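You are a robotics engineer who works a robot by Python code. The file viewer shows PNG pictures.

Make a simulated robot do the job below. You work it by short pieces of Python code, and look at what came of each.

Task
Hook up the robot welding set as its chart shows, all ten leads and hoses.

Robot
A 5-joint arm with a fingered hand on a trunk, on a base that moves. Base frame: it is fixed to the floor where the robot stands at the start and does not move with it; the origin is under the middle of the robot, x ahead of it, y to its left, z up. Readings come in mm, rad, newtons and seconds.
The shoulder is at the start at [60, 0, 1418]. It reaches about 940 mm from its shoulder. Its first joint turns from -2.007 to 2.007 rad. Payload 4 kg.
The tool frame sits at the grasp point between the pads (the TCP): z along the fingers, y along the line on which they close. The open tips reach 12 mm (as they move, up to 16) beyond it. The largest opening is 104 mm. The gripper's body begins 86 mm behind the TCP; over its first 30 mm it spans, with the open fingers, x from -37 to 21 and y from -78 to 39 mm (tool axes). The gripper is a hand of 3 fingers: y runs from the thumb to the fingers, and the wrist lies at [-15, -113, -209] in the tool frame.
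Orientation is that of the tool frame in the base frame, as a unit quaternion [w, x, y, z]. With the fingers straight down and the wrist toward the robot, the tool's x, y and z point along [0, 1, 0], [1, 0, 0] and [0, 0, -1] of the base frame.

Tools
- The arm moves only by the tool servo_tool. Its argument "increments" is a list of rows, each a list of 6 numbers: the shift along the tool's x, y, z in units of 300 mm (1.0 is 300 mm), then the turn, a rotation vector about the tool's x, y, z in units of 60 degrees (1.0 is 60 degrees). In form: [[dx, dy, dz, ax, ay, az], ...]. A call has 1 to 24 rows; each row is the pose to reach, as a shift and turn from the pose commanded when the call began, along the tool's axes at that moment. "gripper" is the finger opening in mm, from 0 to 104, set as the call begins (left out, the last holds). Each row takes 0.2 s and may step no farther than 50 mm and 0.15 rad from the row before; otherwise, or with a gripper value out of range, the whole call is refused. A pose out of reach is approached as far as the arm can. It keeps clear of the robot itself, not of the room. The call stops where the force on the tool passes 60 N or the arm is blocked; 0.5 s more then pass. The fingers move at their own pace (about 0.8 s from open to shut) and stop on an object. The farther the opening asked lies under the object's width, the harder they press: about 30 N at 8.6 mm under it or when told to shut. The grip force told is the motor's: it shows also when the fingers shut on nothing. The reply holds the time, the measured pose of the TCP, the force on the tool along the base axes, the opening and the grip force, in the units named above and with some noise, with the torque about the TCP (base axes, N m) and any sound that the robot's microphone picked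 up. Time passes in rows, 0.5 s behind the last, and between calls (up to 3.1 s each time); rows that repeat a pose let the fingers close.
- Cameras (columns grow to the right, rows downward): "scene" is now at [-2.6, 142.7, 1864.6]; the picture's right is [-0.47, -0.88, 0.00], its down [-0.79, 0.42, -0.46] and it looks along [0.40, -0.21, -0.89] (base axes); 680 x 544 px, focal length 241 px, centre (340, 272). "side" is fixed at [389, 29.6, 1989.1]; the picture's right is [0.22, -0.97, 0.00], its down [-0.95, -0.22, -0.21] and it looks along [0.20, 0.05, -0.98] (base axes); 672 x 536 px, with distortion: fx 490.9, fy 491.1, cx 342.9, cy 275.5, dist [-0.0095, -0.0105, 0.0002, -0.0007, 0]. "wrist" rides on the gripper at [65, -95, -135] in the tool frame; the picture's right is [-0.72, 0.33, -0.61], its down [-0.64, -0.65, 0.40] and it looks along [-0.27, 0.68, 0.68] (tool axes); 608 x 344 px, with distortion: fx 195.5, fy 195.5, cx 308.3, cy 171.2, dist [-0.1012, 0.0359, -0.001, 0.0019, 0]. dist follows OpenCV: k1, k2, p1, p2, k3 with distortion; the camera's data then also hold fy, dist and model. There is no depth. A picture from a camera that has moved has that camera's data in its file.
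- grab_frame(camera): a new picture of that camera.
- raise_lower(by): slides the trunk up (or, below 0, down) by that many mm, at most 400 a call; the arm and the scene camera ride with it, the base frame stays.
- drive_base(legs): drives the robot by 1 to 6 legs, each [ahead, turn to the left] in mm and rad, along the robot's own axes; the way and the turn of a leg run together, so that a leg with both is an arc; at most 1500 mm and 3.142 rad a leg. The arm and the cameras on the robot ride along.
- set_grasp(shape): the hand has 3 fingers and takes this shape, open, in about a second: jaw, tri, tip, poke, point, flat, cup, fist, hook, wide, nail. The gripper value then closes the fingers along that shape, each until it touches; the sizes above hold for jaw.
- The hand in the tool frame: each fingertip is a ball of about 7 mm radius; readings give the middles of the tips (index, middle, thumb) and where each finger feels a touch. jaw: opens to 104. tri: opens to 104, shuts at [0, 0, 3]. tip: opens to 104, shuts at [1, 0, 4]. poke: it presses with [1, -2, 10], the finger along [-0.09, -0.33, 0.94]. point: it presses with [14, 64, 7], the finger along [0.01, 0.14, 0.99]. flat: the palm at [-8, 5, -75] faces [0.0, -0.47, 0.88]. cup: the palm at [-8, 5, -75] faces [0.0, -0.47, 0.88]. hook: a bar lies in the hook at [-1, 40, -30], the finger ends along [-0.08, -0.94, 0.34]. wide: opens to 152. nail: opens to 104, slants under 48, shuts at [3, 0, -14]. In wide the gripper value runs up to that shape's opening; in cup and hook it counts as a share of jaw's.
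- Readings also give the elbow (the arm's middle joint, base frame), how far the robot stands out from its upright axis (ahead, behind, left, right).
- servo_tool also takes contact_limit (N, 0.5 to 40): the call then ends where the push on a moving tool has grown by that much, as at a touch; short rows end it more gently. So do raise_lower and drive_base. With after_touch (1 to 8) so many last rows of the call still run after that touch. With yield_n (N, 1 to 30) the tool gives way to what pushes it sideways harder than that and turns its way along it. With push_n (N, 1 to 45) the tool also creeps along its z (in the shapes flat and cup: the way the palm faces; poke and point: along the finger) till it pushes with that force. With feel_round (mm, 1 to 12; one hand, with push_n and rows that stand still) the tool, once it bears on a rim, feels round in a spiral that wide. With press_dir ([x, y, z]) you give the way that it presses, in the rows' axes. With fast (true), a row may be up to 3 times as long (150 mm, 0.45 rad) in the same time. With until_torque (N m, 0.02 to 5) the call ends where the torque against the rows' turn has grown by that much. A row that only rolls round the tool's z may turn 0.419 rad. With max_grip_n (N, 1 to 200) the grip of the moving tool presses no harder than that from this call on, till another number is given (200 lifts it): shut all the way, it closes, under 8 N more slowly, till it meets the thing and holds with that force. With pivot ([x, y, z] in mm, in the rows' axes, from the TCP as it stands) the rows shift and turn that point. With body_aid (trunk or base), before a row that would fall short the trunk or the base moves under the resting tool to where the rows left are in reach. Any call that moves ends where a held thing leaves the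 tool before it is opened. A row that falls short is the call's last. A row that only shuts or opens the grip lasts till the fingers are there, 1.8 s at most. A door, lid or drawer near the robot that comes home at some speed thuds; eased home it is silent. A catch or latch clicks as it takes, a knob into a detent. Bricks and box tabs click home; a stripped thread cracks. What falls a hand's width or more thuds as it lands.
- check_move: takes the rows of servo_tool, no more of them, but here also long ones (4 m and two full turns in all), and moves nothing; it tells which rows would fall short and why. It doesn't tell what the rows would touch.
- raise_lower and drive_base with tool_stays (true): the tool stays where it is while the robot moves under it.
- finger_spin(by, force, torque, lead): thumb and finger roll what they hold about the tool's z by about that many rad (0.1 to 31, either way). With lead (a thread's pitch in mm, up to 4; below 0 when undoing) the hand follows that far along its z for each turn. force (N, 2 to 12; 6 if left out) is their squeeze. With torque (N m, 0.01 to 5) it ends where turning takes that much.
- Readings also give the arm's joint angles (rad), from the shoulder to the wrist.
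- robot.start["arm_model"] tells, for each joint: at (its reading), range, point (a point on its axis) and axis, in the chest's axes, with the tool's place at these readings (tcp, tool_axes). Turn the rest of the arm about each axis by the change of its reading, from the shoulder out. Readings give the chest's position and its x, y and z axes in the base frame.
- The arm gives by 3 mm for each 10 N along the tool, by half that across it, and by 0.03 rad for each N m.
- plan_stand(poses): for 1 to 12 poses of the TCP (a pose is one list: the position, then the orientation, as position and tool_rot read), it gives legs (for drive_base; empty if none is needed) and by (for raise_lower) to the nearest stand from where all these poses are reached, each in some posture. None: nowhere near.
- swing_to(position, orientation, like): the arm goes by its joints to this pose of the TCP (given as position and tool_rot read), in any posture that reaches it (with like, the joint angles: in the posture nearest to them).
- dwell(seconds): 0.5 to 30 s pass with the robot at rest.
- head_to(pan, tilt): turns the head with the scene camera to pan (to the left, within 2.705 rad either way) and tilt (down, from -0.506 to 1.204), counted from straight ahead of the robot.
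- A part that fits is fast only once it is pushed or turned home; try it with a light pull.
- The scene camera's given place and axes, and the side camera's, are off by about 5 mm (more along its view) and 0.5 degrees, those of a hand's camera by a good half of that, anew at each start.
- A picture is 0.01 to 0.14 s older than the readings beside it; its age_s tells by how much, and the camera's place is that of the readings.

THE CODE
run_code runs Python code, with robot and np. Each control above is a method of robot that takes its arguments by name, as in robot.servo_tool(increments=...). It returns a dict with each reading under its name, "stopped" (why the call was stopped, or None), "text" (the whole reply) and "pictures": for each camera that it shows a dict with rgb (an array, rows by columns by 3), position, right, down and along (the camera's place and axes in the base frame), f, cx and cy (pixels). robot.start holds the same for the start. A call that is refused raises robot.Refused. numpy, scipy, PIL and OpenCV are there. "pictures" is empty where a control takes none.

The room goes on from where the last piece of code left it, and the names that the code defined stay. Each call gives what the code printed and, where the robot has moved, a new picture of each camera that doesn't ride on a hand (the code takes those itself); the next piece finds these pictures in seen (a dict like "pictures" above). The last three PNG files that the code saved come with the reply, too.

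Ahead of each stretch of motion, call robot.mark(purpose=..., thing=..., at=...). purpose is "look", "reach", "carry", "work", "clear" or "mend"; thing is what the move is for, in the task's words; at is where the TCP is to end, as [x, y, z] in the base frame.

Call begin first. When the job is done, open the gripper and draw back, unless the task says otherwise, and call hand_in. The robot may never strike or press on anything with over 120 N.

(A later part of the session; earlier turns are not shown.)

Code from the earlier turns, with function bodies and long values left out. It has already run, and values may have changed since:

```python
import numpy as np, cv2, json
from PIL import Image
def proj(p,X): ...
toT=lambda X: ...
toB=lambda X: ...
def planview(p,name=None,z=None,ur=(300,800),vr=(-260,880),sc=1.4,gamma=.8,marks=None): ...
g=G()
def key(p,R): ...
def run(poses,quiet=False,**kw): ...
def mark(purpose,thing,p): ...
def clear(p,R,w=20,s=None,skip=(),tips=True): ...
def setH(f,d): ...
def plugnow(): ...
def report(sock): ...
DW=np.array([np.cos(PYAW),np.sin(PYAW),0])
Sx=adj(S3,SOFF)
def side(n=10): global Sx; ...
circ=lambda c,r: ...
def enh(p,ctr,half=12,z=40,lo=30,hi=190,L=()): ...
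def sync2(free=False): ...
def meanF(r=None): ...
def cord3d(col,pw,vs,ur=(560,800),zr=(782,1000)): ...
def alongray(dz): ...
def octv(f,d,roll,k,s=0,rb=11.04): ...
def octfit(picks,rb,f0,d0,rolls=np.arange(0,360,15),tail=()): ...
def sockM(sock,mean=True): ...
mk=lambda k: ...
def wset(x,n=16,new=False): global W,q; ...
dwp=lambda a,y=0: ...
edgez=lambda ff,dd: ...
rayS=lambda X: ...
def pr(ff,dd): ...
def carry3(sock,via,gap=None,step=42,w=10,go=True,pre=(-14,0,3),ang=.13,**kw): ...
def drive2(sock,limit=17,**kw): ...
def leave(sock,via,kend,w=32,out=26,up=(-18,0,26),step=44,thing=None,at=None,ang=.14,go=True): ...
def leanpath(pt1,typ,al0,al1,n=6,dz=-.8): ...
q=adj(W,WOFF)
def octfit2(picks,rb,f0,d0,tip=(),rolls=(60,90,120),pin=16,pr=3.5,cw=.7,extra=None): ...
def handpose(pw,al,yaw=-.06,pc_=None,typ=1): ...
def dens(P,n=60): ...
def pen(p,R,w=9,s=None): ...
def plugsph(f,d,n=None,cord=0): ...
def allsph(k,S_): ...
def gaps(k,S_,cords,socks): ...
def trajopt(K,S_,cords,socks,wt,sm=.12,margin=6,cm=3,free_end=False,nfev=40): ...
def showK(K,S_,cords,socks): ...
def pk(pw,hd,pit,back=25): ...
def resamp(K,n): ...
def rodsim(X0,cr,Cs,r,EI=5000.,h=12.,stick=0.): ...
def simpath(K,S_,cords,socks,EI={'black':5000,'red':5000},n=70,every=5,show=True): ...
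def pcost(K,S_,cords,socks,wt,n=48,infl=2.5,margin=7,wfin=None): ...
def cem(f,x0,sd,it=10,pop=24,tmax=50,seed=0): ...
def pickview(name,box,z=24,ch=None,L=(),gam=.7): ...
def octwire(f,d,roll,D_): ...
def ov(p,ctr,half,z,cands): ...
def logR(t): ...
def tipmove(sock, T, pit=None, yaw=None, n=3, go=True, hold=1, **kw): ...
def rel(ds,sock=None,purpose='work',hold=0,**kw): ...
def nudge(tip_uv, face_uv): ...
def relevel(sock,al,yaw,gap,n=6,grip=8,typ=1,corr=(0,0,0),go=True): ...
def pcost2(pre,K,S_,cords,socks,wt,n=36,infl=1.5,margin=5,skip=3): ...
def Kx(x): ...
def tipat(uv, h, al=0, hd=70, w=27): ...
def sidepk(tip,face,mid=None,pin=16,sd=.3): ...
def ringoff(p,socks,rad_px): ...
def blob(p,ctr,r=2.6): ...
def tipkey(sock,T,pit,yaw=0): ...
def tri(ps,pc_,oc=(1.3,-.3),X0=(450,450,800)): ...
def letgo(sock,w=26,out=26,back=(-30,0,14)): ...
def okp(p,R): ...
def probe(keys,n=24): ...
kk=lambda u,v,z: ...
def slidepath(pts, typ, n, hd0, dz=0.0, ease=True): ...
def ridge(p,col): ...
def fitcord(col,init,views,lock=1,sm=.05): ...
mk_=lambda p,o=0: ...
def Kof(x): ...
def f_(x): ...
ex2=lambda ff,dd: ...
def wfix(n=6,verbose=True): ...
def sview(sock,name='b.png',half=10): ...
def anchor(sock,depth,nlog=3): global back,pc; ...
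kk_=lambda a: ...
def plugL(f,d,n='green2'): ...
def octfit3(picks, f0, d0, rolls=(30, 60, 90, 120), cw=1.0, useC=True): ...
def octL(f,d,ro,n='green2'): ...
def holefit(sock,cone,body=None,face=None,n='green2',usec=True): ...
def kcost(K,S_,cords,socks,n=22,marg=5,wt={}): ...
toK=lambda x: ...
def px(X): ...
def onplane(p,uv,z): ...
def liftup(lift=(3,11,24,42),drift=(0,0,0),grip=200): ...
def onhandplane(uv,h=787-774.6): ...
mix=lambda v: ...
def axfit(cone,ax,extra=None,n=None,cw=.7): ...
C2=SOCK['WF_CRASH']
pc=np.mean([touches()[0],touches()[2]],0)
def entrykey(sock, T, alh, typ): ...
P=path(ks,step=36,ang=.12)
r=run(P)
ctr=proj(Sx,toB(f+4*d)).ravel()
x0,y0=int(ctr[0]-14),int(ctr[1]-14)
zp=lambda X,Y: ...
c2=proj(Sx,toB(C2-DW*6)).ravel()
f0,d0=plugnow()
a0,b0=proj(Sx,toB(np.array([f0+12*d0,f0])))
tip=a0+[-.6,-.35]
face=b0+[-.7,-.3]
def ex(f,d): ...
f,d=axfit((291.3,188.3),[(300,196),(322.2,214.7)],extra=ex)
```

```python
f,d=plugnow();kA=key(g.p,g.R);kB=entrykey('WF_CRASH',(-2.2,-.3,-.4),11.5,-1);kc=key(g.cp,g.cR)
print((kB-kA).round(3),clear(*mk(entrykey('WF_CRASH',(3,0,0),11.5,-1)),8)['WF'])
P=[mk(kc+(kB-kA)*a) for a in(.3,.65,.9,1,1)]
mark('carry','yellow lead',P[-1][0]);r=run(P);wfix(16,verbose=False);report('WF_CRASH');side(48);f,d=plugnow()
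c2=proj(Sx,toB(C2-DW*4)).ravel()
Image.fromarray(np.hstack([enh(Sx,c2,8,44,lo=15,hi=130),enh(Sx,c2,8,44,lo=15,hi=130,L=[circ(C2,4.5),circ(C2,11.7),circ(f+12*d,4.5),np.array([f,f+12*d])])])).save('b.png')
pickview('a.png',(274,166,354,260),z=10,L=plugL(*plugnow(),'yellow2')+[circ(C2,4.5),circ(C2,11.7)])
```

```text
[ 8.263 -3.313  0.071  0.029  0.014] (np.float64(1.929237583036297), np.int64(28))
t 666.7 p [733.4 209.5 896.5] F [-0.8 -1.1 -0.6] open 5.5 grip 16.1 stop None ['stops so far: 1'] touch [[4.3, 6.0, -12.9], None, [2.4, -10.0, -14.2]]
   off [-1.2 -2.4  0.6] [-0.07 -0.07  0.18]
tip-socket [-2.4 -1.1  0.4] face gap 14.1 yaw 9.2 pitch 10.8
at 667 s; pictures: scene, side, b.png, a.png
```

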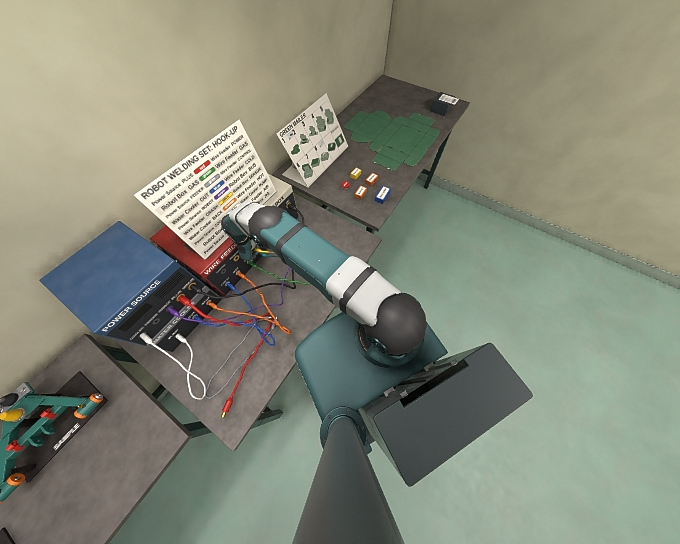

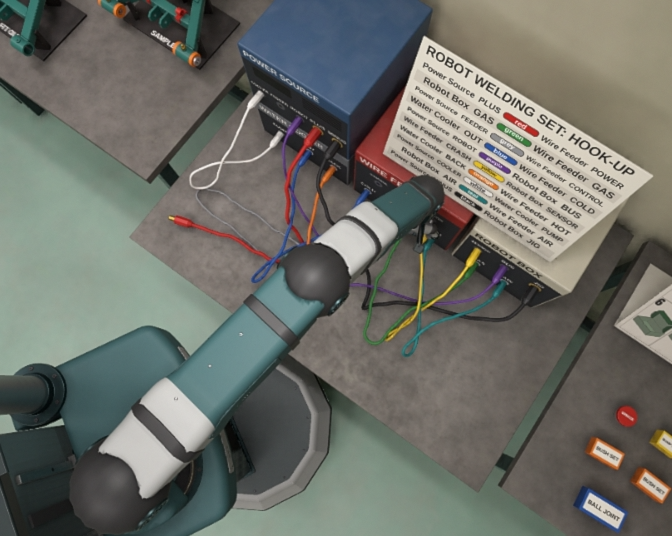

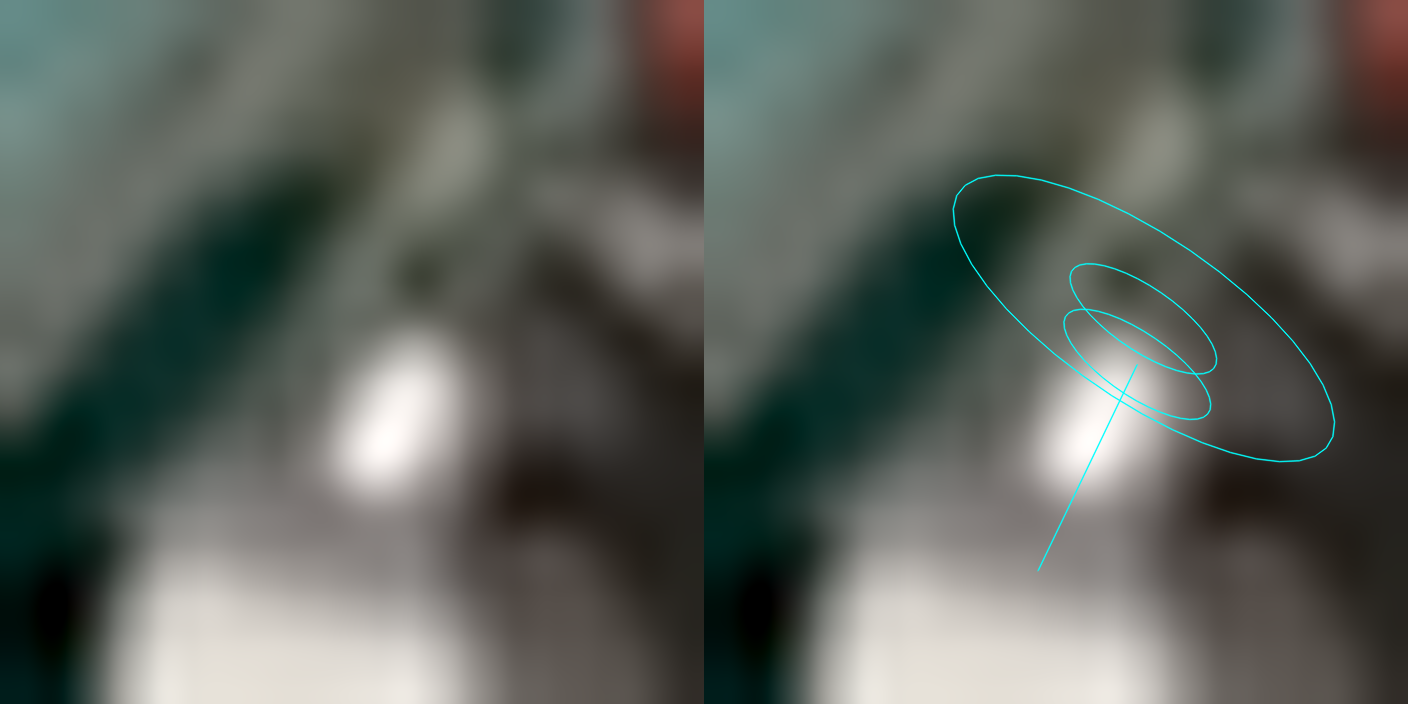

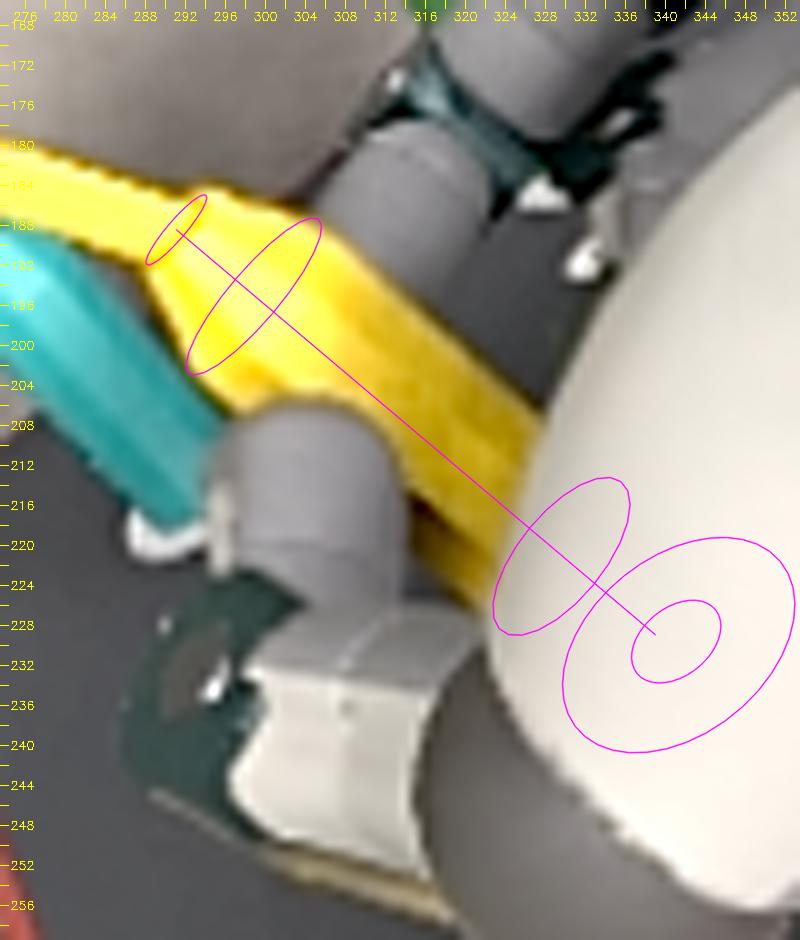

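```python
r=rel([(.8,.8,-.4),(1.8,1.1,-.6),(3,1.2,-.5),(4.2,1.3,-.4),(5.4,1.4,-.3)],'WF_CRASH',purpose='work',hold=2,contact_limit=3)
pickview('a.png',(274,166,354,260),z=10,L=plugL(*plugnow(),'yellow2')+[circ(C2,4.5),circ(C2,11.7)])
```

```text
t 668.0 p [734.4 209.7 895.3] F [-2.7 -0.9  0.1] open 5.5 grip 15.8 stop stopped in row 4: the force on the tool changed by as much as was asked; the commanded pose now lies on the row's line, as far along as the tool got ['stops so far: 1'] touch [[3.9, 5.4, -11.9], None, [2.6, -10.0, -13.7]]
tip-socket [-2.1 -0.3 -0.5] face gap 13.7 yaw 9.1 pitch 10.9
  F [-2.7 -0.9  0.1] [-0.   -0.02  0.04] defl [-0.8 -1.2  0.7] [] [[3.2, 8.9, -12.6], [-8.5, -3.0, -58.0], [3.4, -15.4, -13.6]]
at 668 s; pictures: scene, side, a.png
```

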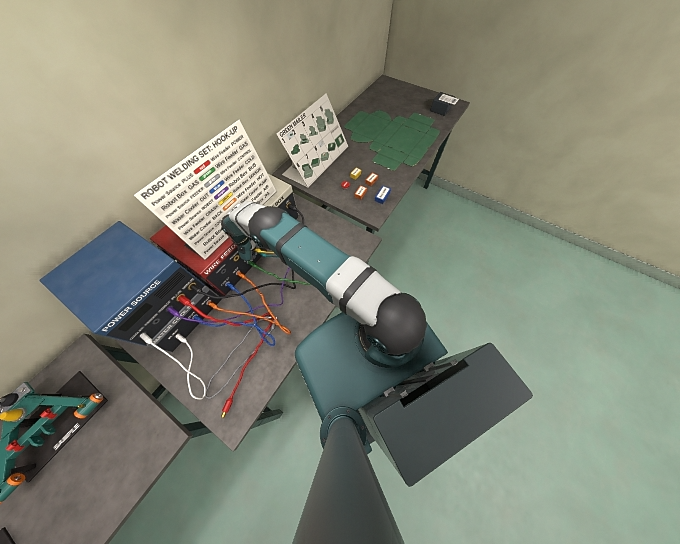

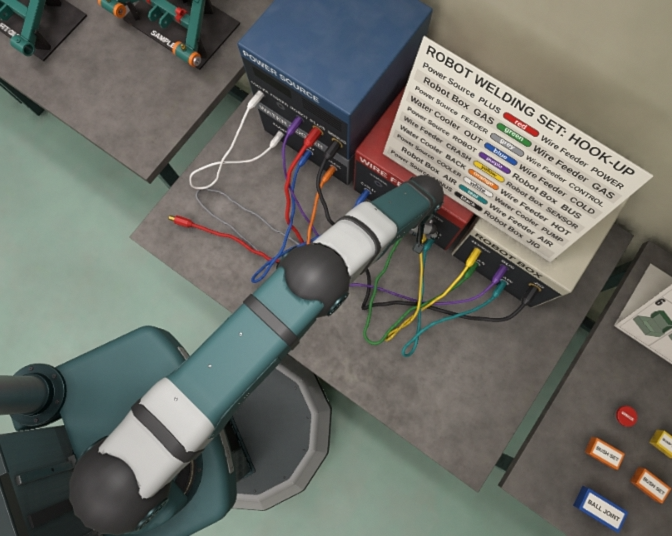

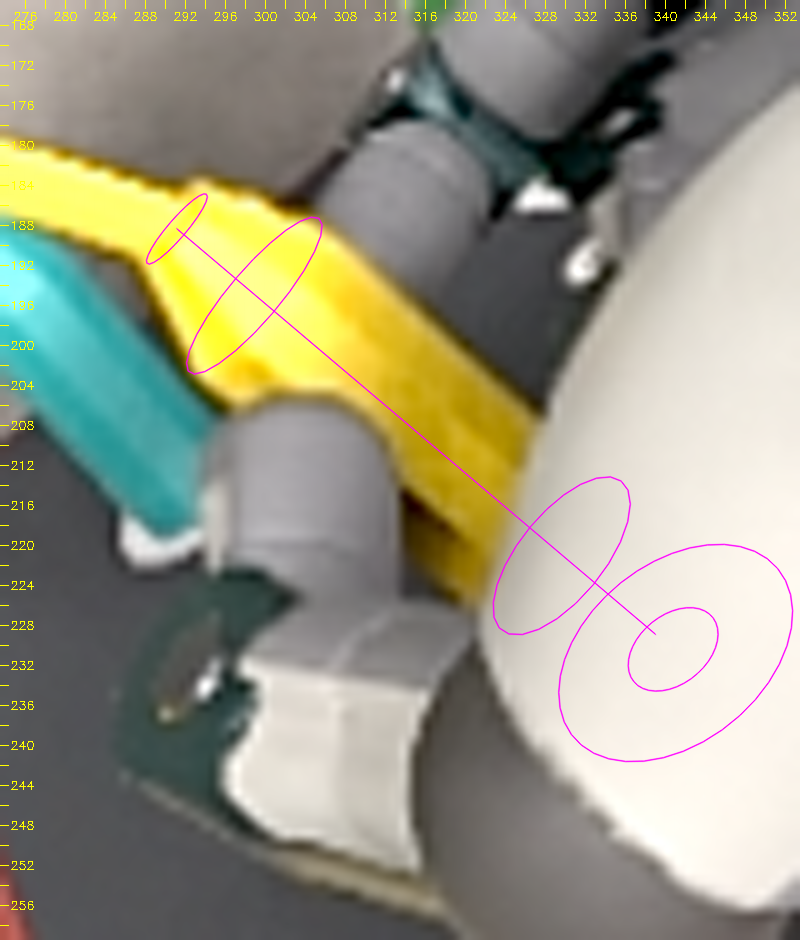

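```python
r=rel([(0,.1,.7),(.2,.2,1.4),(.5,.3,2.0)],'WF_CRASH',purpose='work',hold=2)
```

```text
t 669.1 p [735.  211.5 898.2] F [-3.9 -0.7 -1.6] open 5.5 grip 16.5 stop None ['mean force: [-2.97, 1.06, -0.94]', 'stops so far: 1'] touch [[4.2, 6.5, -11.2], None, [2.1, -10.1, -13.5]]
   off [-1.1 -1.6  1. ] [ 0.02 -0.09 -0.03]
tip-socket [-2.2  0.7  1.6] face gap 13.8 yaw 9.1 pitch 10.9
  F [-3.2 -0.1 -0.9] [-0.01 -0.02  0.01] defl [-1.4 -0.4  0.7] [] [[3.2, 8.9, -12.6], [-8.5, -3.0, -58.0], [2.2, -15.5, -14.3]]
at 669 s; pictures: scene, side
```

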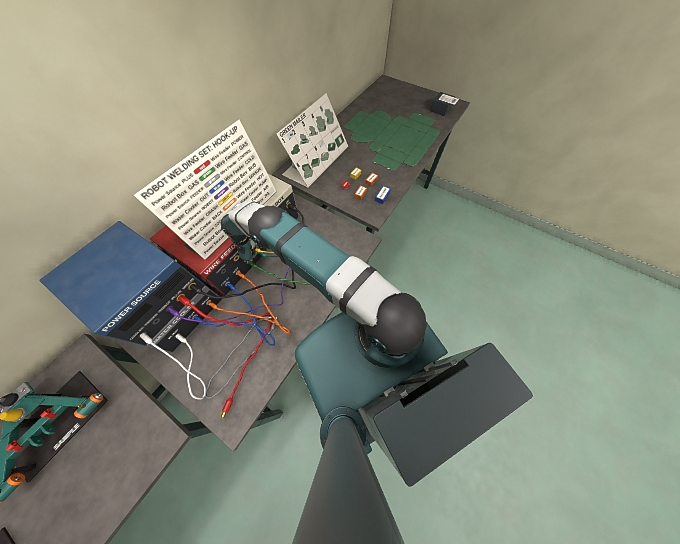

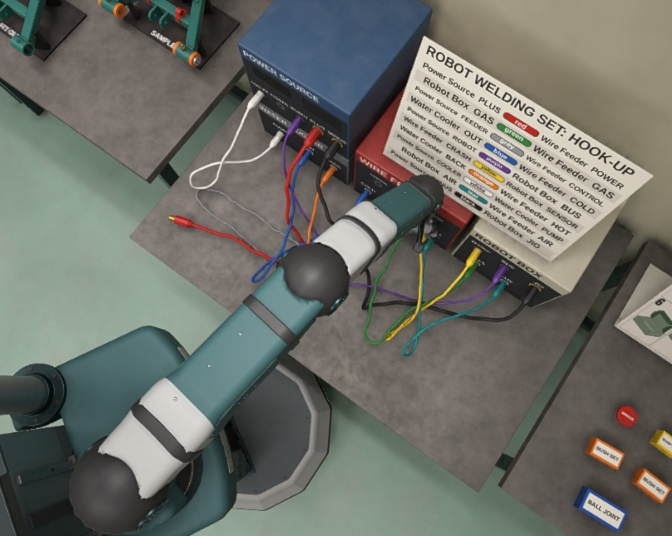

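```python
side(64);f,d=plugnow()
c2=proj(Sx,toB(C2-DW*4)).ravel()
Image.fromarray(np.hstack([enh(Sx,c2,8,44,lo=25,hi=110),enh(Sx,c2,8,44,lo=25,hi=200,L=[circ(C2,4.5),circ(C2,11.7),circ(f+12*d,4.5),np.array([f,f+12*d])])])).save('b.png')
wfix(24,verbose=True)
pickview('a.png',(274,166,354,260),z=10,L=plugL(*plugnow(),'yellow2')+[circ(C2,4.5),circ(C2,11.7)])
for l in g.log[-5:]:print(l['t'],toT(l['wrist_force']).round(1) if 'wrist_force' in l else None,meanF(l).round(2),toT(l['wrist_torque']).round(3))
```

```text
camfix2 pts 173 [ 0.65 -1.04  0.36] sd [0.19 0.33 0.1 ] rms px 0.20 bias -0.17
660.7 None [-3.91 -0.74 -1.6 ] [0.013 0.048 0.05 ]
665.3 None [-3.91 -0.74 -1.6 ] [0.009 0.004 0.04 ]
666.7 None [-3.91 -0.74 -1.6 ] [ 0.03 -0.02  0.  ]
668.0 None [-3.91 -0.74 -1.6 ] [-0.002 -0.022  0.04 ]
669.1 None [-3.15 -0.14 -0.94] [-0.015 -0.017  0.01 ]
at 669 s; pictures: b.png, a.png
```

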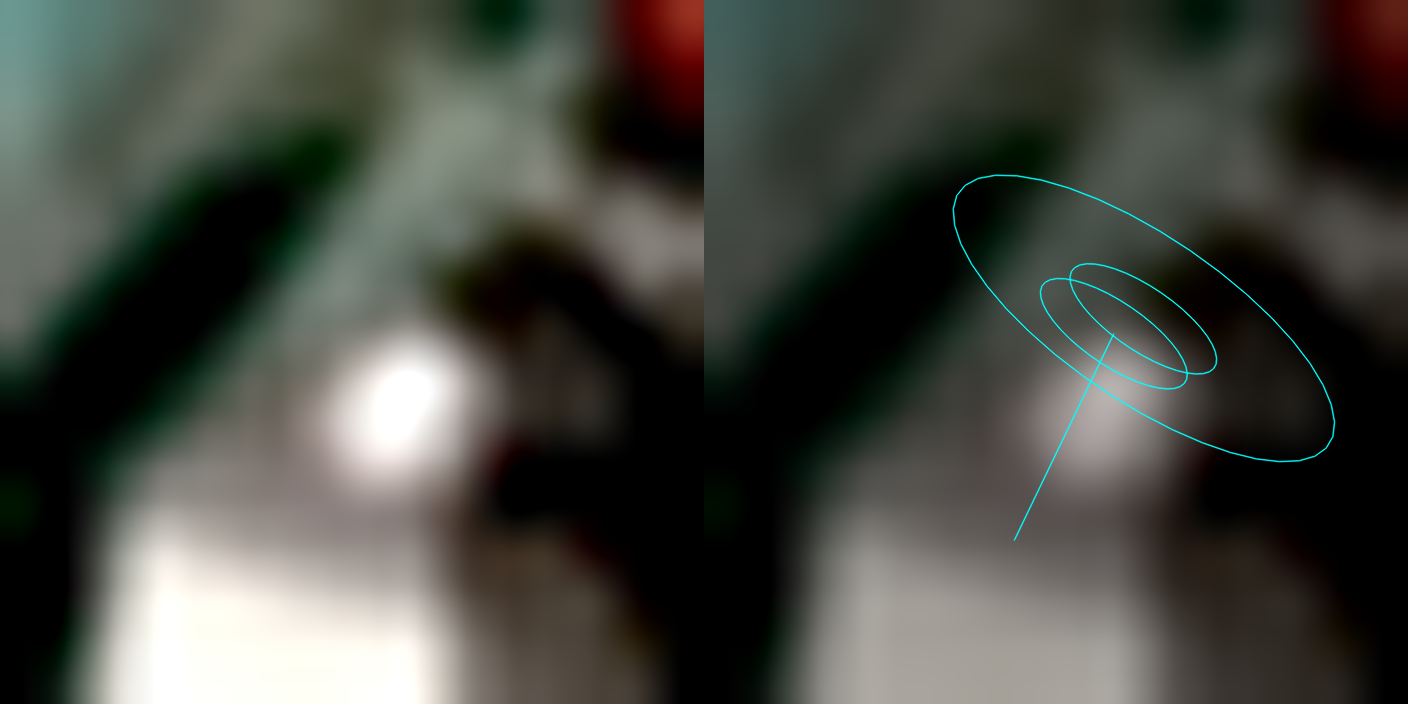

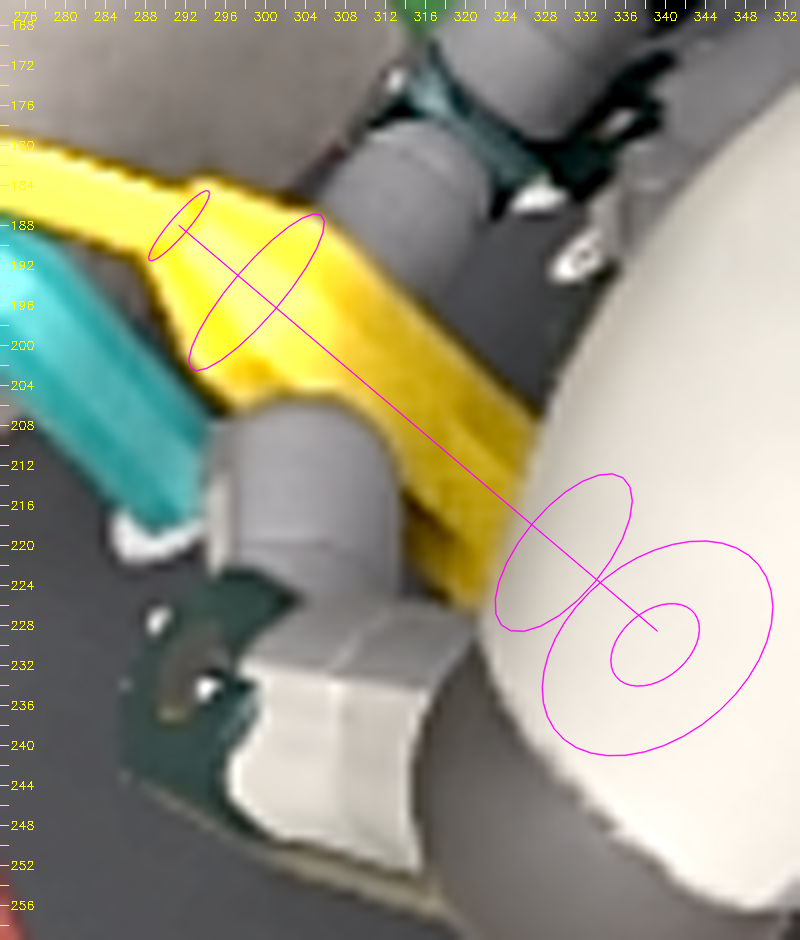

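```python
r=rel([(-1.2,.1,0),(-1.4,1.0,.2),(-.6,1.3,.3),(.6,1.4,.4),(1.8,1.5,.5),(3,1.6,.6)],'WF_CRASH',purpose='work',hold=2,contact_limit=3)
side(48);f,d=plugnow()
Image.fromarray(np.hstack([enh(Sx,c2,8,44,lo=25,hi=110),enh(Sx,c2,8,44,lo=25,hi=200,L=[circ(C2,4.5),circ(C2,11.7),circ(f+12*d,4.5),np.array([f,f+12*d])])])).save('b.png')
pickview('a.png',(274,166,354,260),z=10,L=plugL(*plugnow(),'yellow2')+[circ(C2,4.5),circ(C2,11.7)])
```

```text
t 670.8 p [734.5 212.2 899. ] F [-0.9 -0.2 -0.5] open 5.4 grip 15.5 stop stopped in row 6: the force on the tool changed by as much as was asked; the commanded pose now lies on the row's line, as far along as the tool got ['stops so far: 1'] touch [[5.3, 4.7, -10.9], None, [3.0, -9.6, -13.7]]
tip-socket [-1.8  1.5  1.8] face gap 13.4 yaw 9.2 pitch 10.8
  F [-0.9 -0.2 -0.5] [ 0.01 -0.02  0.04] defl [-0.8 -1.2  0.7] [] [[4.9, 8.9, -12.5], [-8.5, -3.0, -58.0], [2.2, -15.5, -14.3]]
at 671 s; pictures: scene, side, b.png, a.png
```

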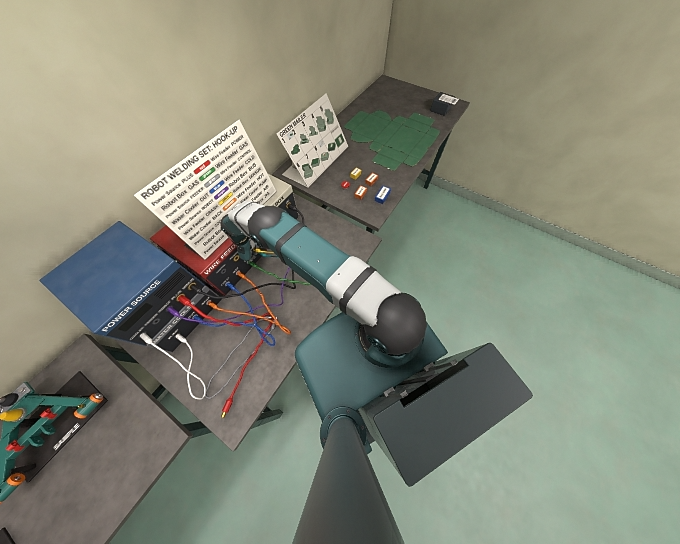

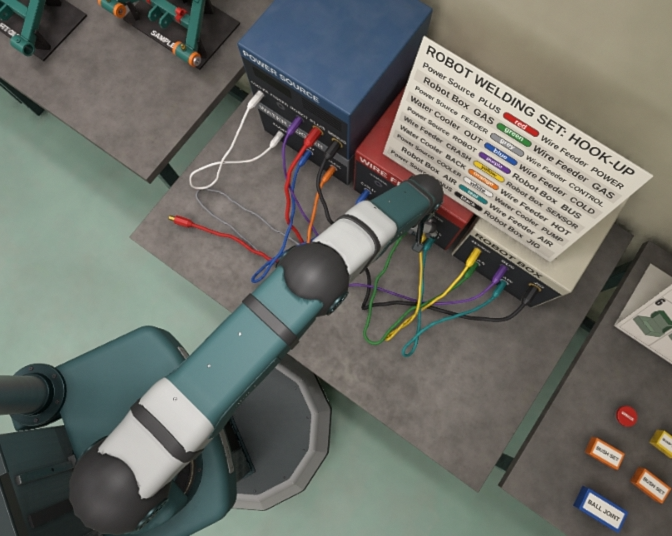

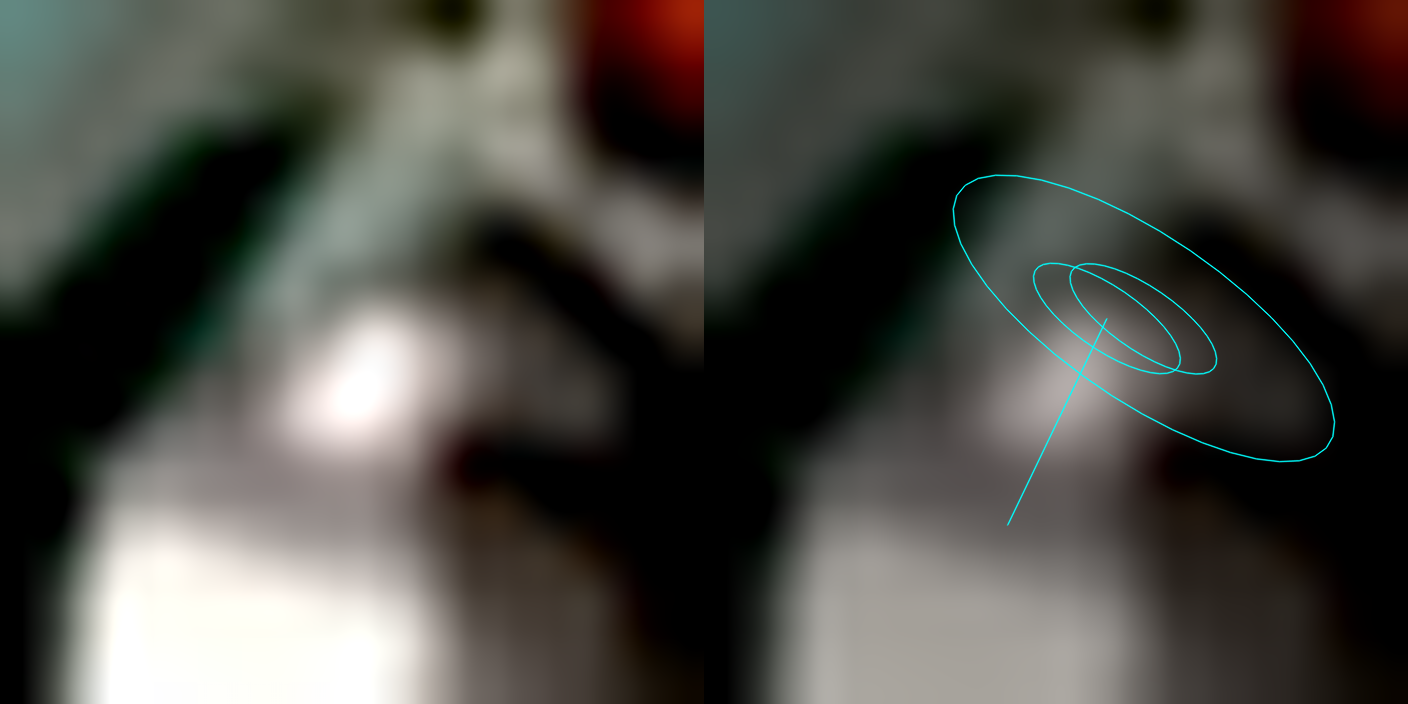

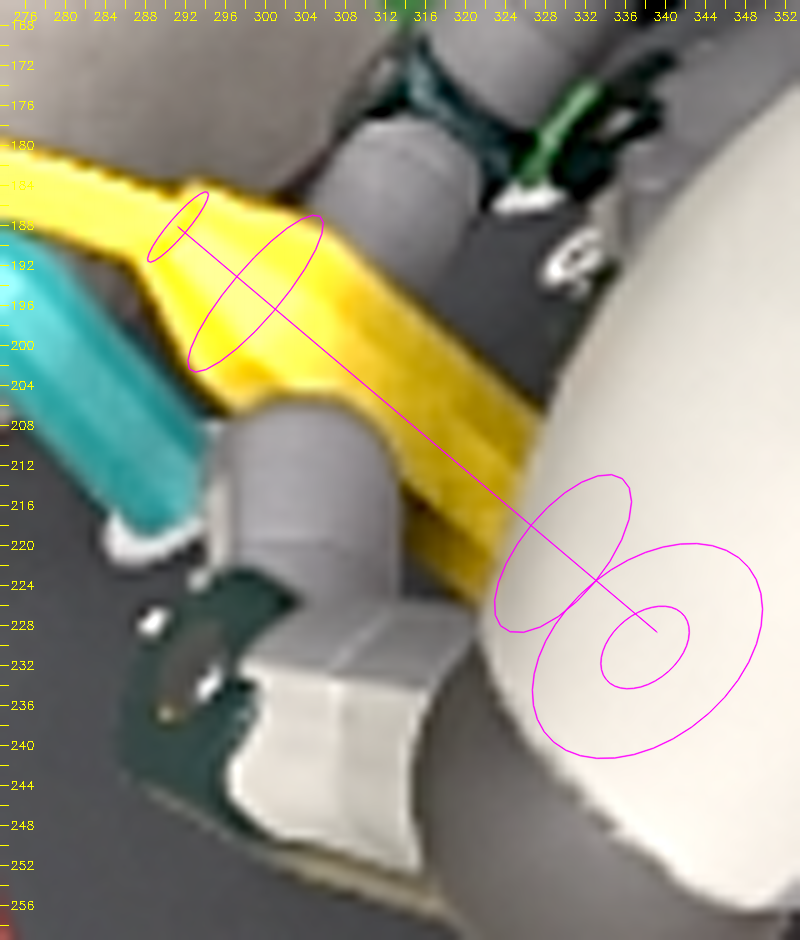

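```python
r=rel([(-.3,-.6,.6),(-.2,-1.0,1.0),(.6,-1.0,1.1),(1.4,-.9,1.3),(2.2,-.8,1.5)],'WF_CRASH',purpose='work',hold=3)
side(48);f,d=plugnow()
Image.fromarray(np.hstack([enh(Sx,c2,8,44,lo=25,hi=110),enh(Sx,c2,8,44,lo=25,hi=200,L=[circ(C2,4.5),circ(C2,11.7),circ(f+12*d,4.5),np.array([f,f+12*d])])])).save('b.png')
pickview('a.png',(274,166,354,260),z=10,L=plugL(*plugnow(),'yellow2')+[circ(C2,4.5),circ(C2,11.7)])
```

```text
t 672.4 p [735.9 210.8 900. ] F [ 0.2 -0.3  0.1] open 5.4 grip 15.4 stop None ['mean force: [-1.62, 0.27, 0.35]', 'stops so far: 1'] touch [[5.0, 4.5, -11.9], None, [1.6, -10.6, -14.2]]
   off [-2.3 -3.1  1.1] [-0.01 -0.06 -0.05]
tip-socket [-0.2  0.5  3.5] face gap 11.8 yaw 9.2 pitch 10.8
  F [-1.6 -0.4  0.4] [ 0.05 -0.05  0.03] defl [-1.4 -1.4  0.9] [] [[4.9, 8.9, -12.5], [-8.5, -3.0, -58.0], [2.2, -15.5, -14.3]]
at 672 s; pictures: scene, side, b.png, a.png
```

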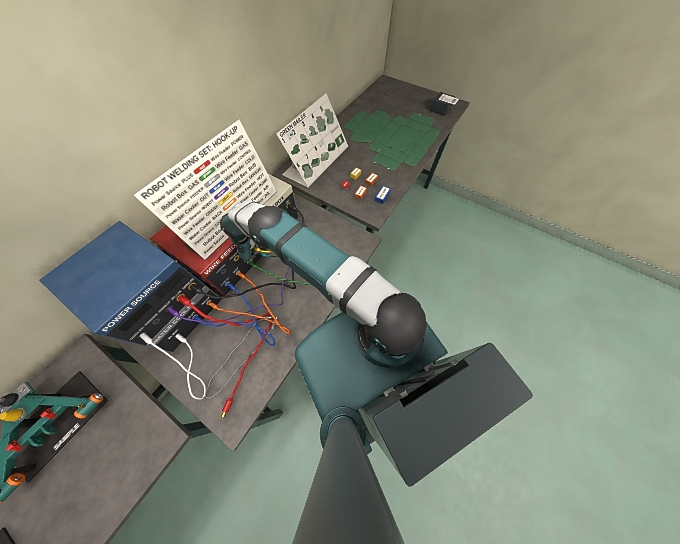

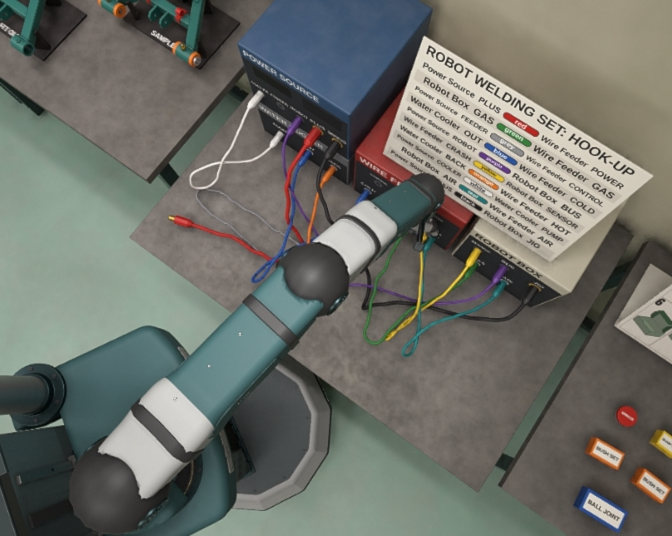

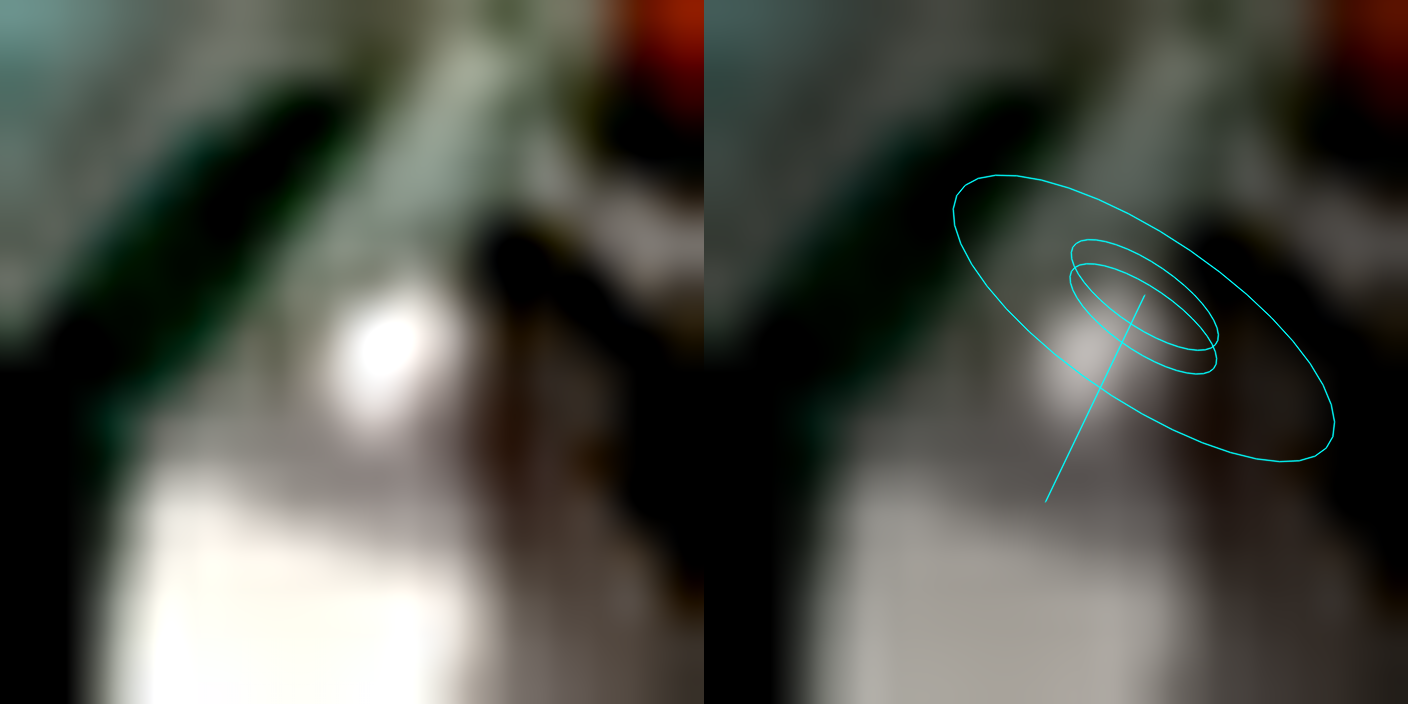

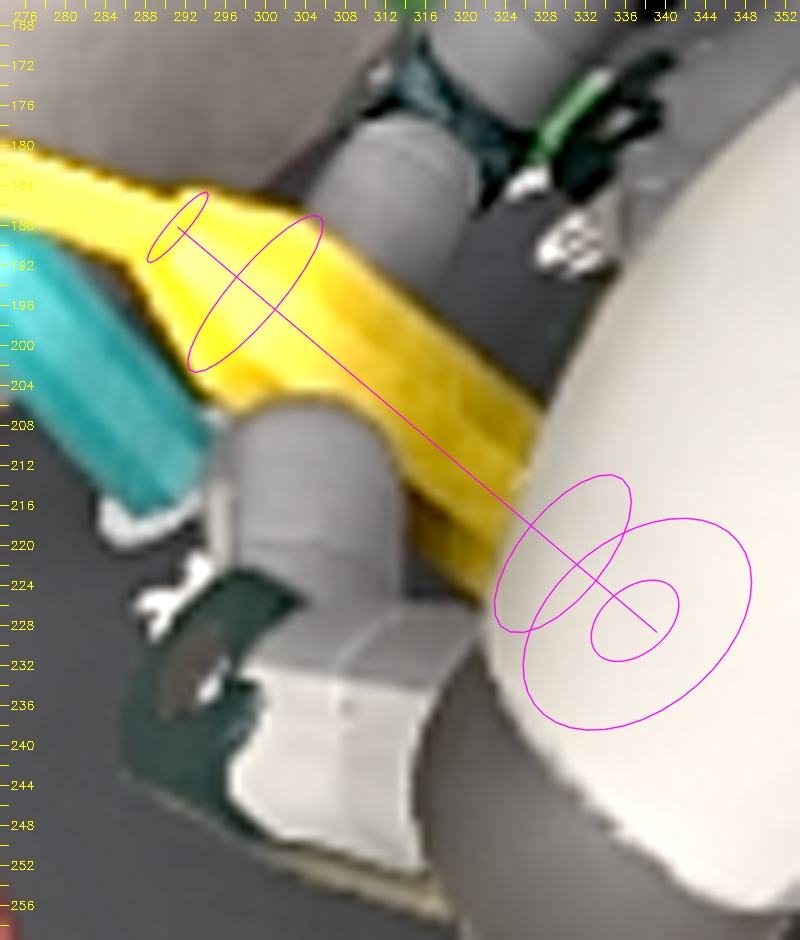

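```python
r=rel([(.7,.4,.5),(1.4,.7,.8),(2.2,.9,1.1)],'WF_CRASH',purpose='work',hold=3)
pickview('a.png',(274,166,354,260),z=10,L=plugL(*plugnow(),'yellow2')+[circ(C2,4.5),circ(C2,11.7)])
```

```text
t 673.7 p [738.2 211.  900.5] F [-4.2 -1.6 -0.1] open 5.1 grip 16.0 stop None ['mean force: [-3.94, 0.7, -0.23]', 'stops so far: 1'] touch [[5.9, 5.2, -12.3], None, [3.9, -9.6, -13.8]]
   off [-2.1 -3.8  0.4] [ 0.03 -0.09 -0.27]
tip-socket [1.5 1.3 4.2] face gap 10.1 yaw 9.1 pitch 10.9
  F [-3.9 -0.8 -0.2] [ 0.01 -0.08  0.04] defl [-1.9 -1.5  0.5] [] [[4.9, 8.9, -12.5], [-8.5, -3.0, -58.0], [3.8, -14.7, -13.3]]
at 674 s; pictures: scene, side, a.png
```

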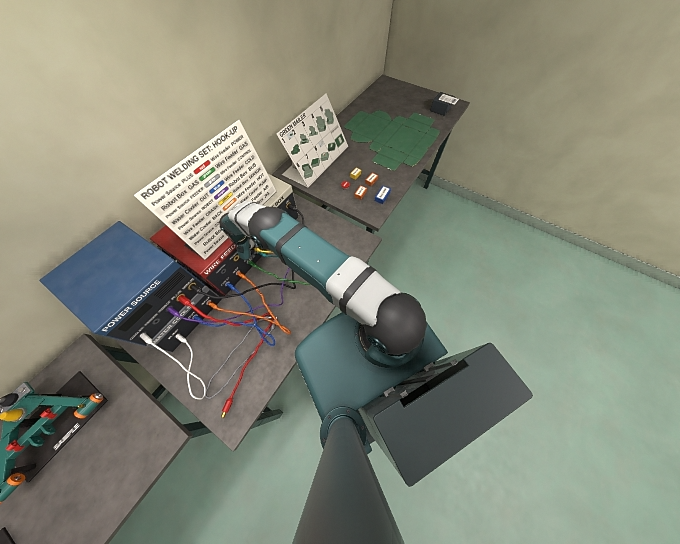

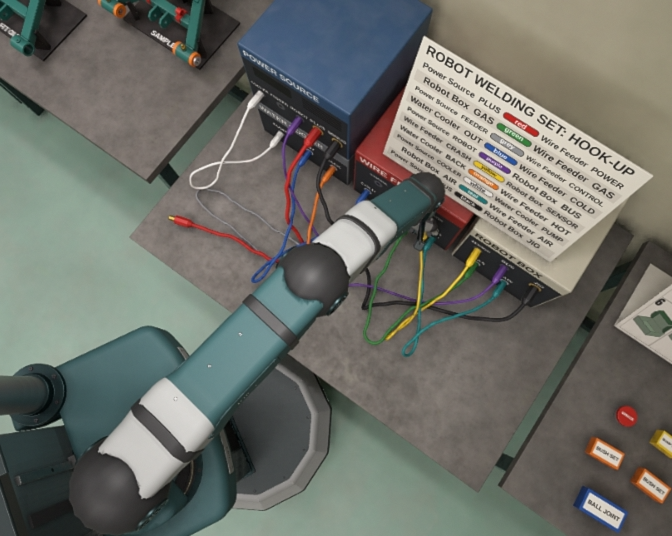

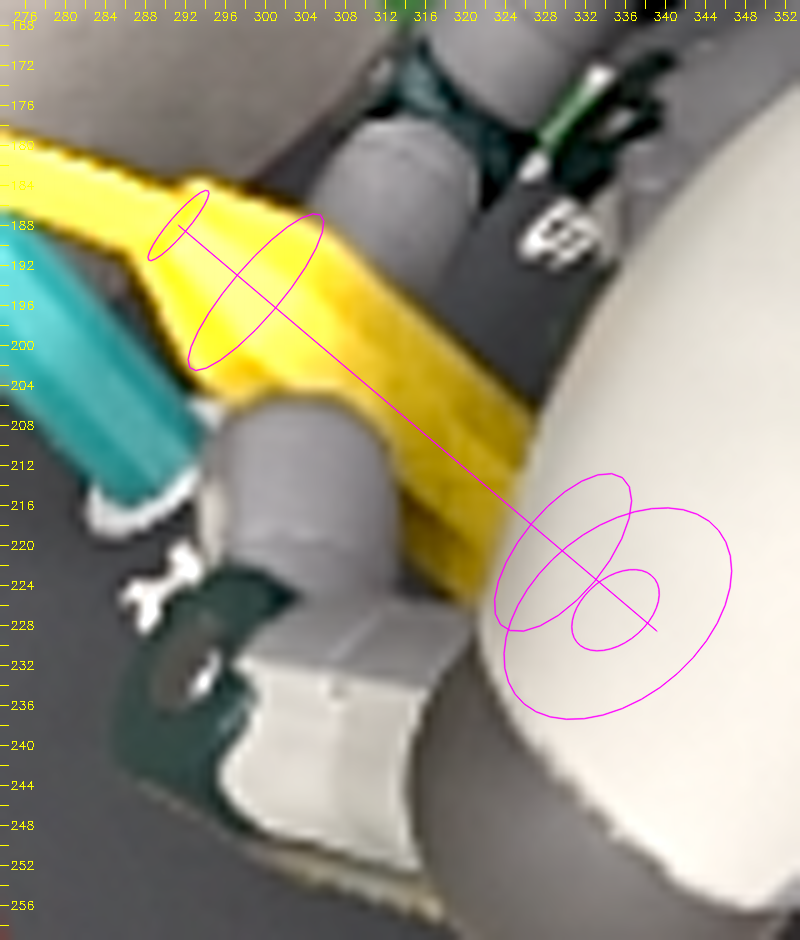

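```python
anchor('WF_CRASH',2.2,nlog=3)
P=relevel('WF_CRASH',22,-.05,7,typ=-1,go=False)
print([round(float(clear(*p_,8)['WF'][0]),1) for p_ in P])
r=relevel('WF_CRASH',22,-.05,7,n=7,grip=8,typ=-1)
pickview('a.png',(274,166,354,260),z=10,L=plugL(*plugnow(),'yellow2')+[circ(C2,4.5),circ(C2,11.7)])
sview('WF_CRASH','b.png',half=12)
```

```text
pc [  4.1  -2.6 -12.8] back 26.1 [-1.    0.01  0.07] alpha 4
tip-socket [2.2 0.  0. ] face gap 9.7 yaw 7.6 pitch 4.0
pinch shift [2.4 5.  2.6] turn [-8.2 -6. ]
[5.2, 8.2, 11.5, 14.6, 16.8, 16.7]
pinch shift [2.4 5.  2.6] turn [-8.2 -6. ]
t 675.6 p [742.4 218.2 904.1] F [-5.1 -2.1 -2. ] open 4.7 grip 7.6 stop None ['stops so far: 1'] touch [[2.7, 5.5, -12.2], None, [3.0, -11.5, -13.4]]
   off [-2.3 -2.   0.2] [-0.09  0.08  0.03]
tip-socket [ 4.7 -0.   0.1] face gap 7.3 yaw -0.2 pitch 1.7
  F [-5.1 -2.1 -2. ] [ 0.02 -0.    0.01] defl [-2.3 -1.3 -0.6] pinch-axis [-33.4   0.1  -1.1] [] [[3.6, 9.7, -10.8], [-8.5, -3.0, -58.0], [3.8, -14.7, -13.3]]
at 676 s; pictures: scene, side, a.png, b.png
```

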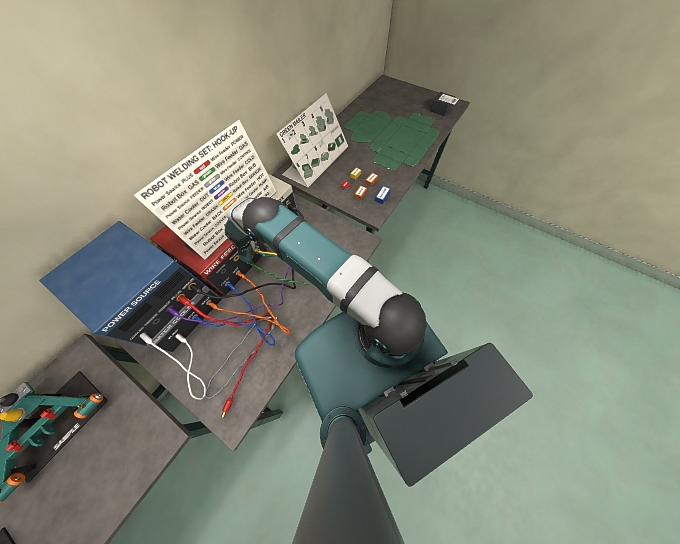

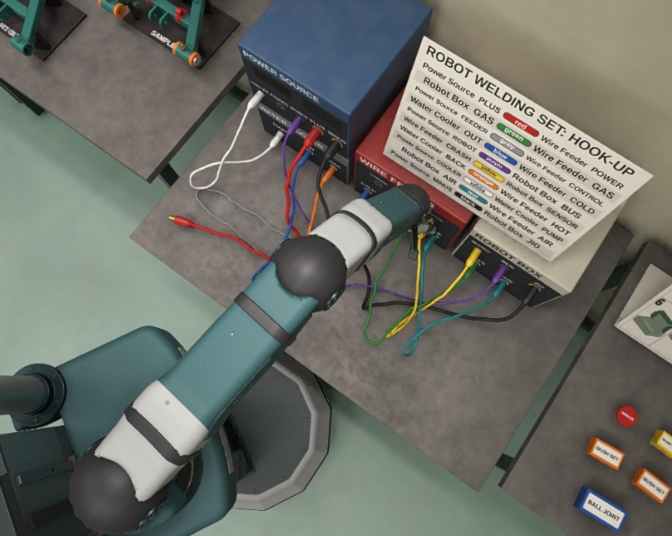

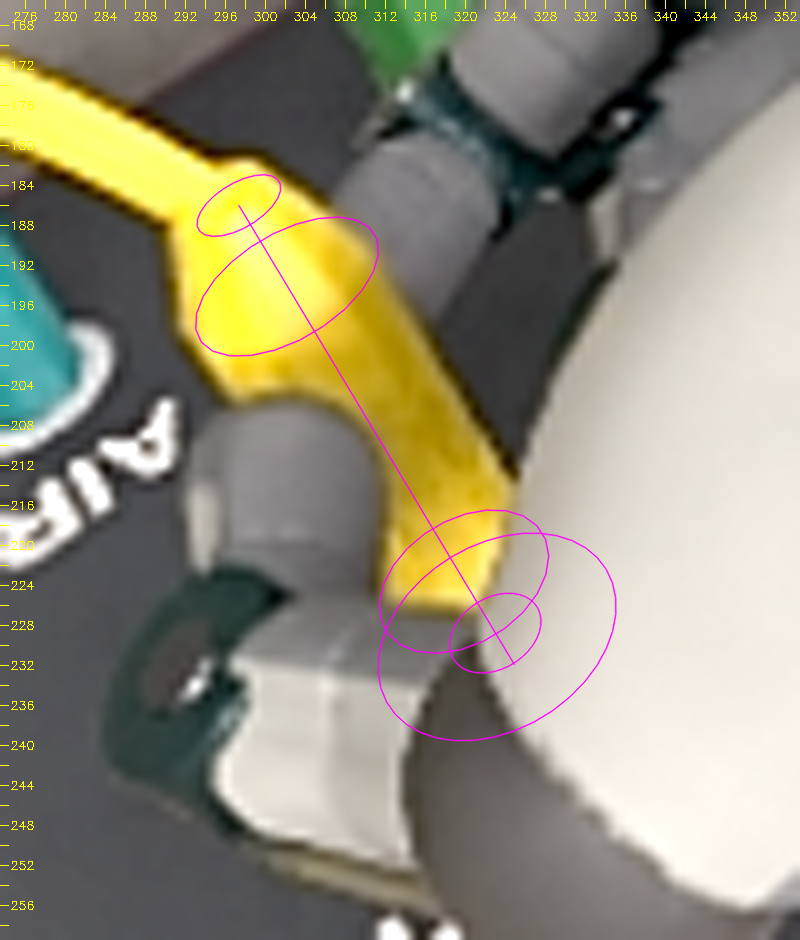

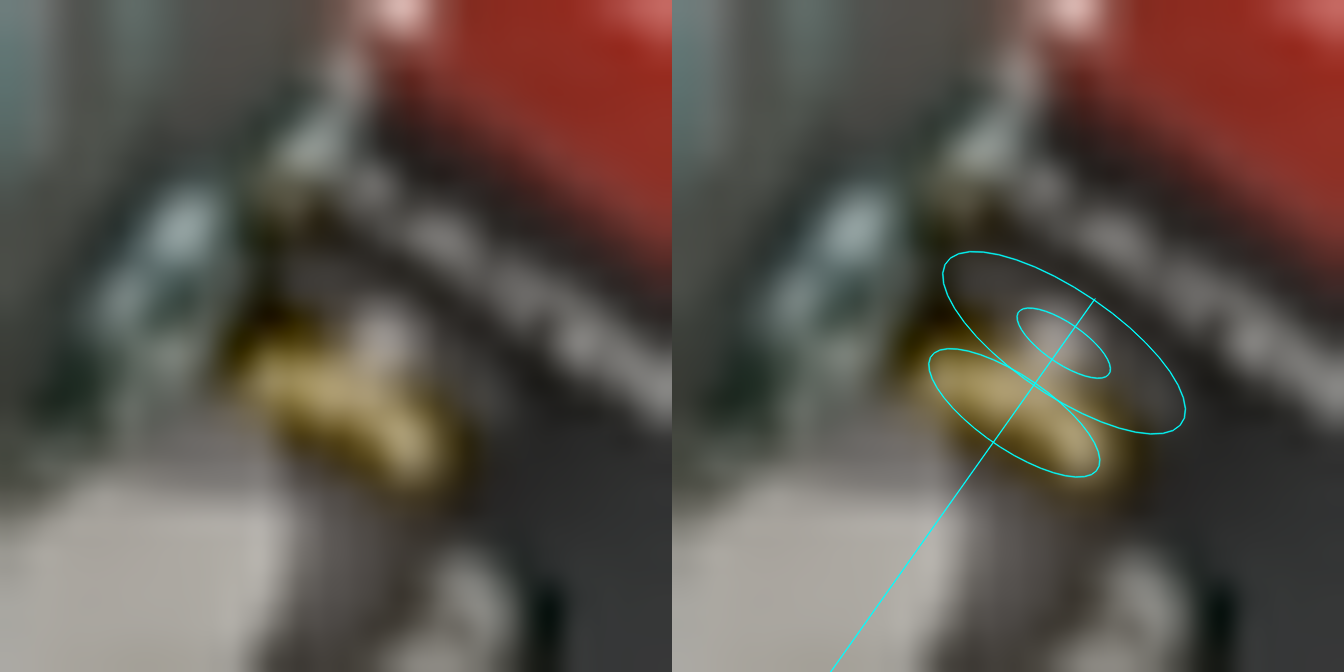

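```python
r=rel([(0,.3,.2),(.3,.6,.4),(1.3,.7,.6),(2.6,.7,.9),(3.9,.7,1.2)],'WF_CRASH',purpose='work',hold=2,gripper=0,max_grip_n=22)
print('pinch',(g.p+g.R@pc-C2).round(1),r['gripper_width'])
pickview('a.png',(274,166,354,260),z=10,L=plugL(*plugnow(),'yellow2')+[circ(C2,4.5),circ(C2,11.7)])
sview('WF_CRASH','b.png',half=12)
```

```text
t 677.1 p [743.9 218.6 903.9] F [-8.3 -2.2 -2.2] open 4.2 grip 21.9 stop None ['mean force: [-7.71, 0.78, -2.29]', 'stops so far: 1'] touch [[4.4, 5.3, -12.0], None, [2.1, -10.6, -13.6]]
   off [-4.7 -2.3 -1.2] [-0.04  0.12 -0.05]
tip-socket [6.6 0.5 1. ] face gap 5.4 yaw -0.2 pitch 1.7
  F [-7.4 -2.2 -2.3] [ 0.05 -0.06  0.03] defl [-4.3 -1.5 -0.9] [] [[4.0, 9.3, -11.9], [-8.5, -3.0, -58.0], [3.8, -14.7, -13.3]]
pinch [-31.5   0.6  -0.2] 4.2
at 677 s; pictures: scene, side, a.png, b.png
```

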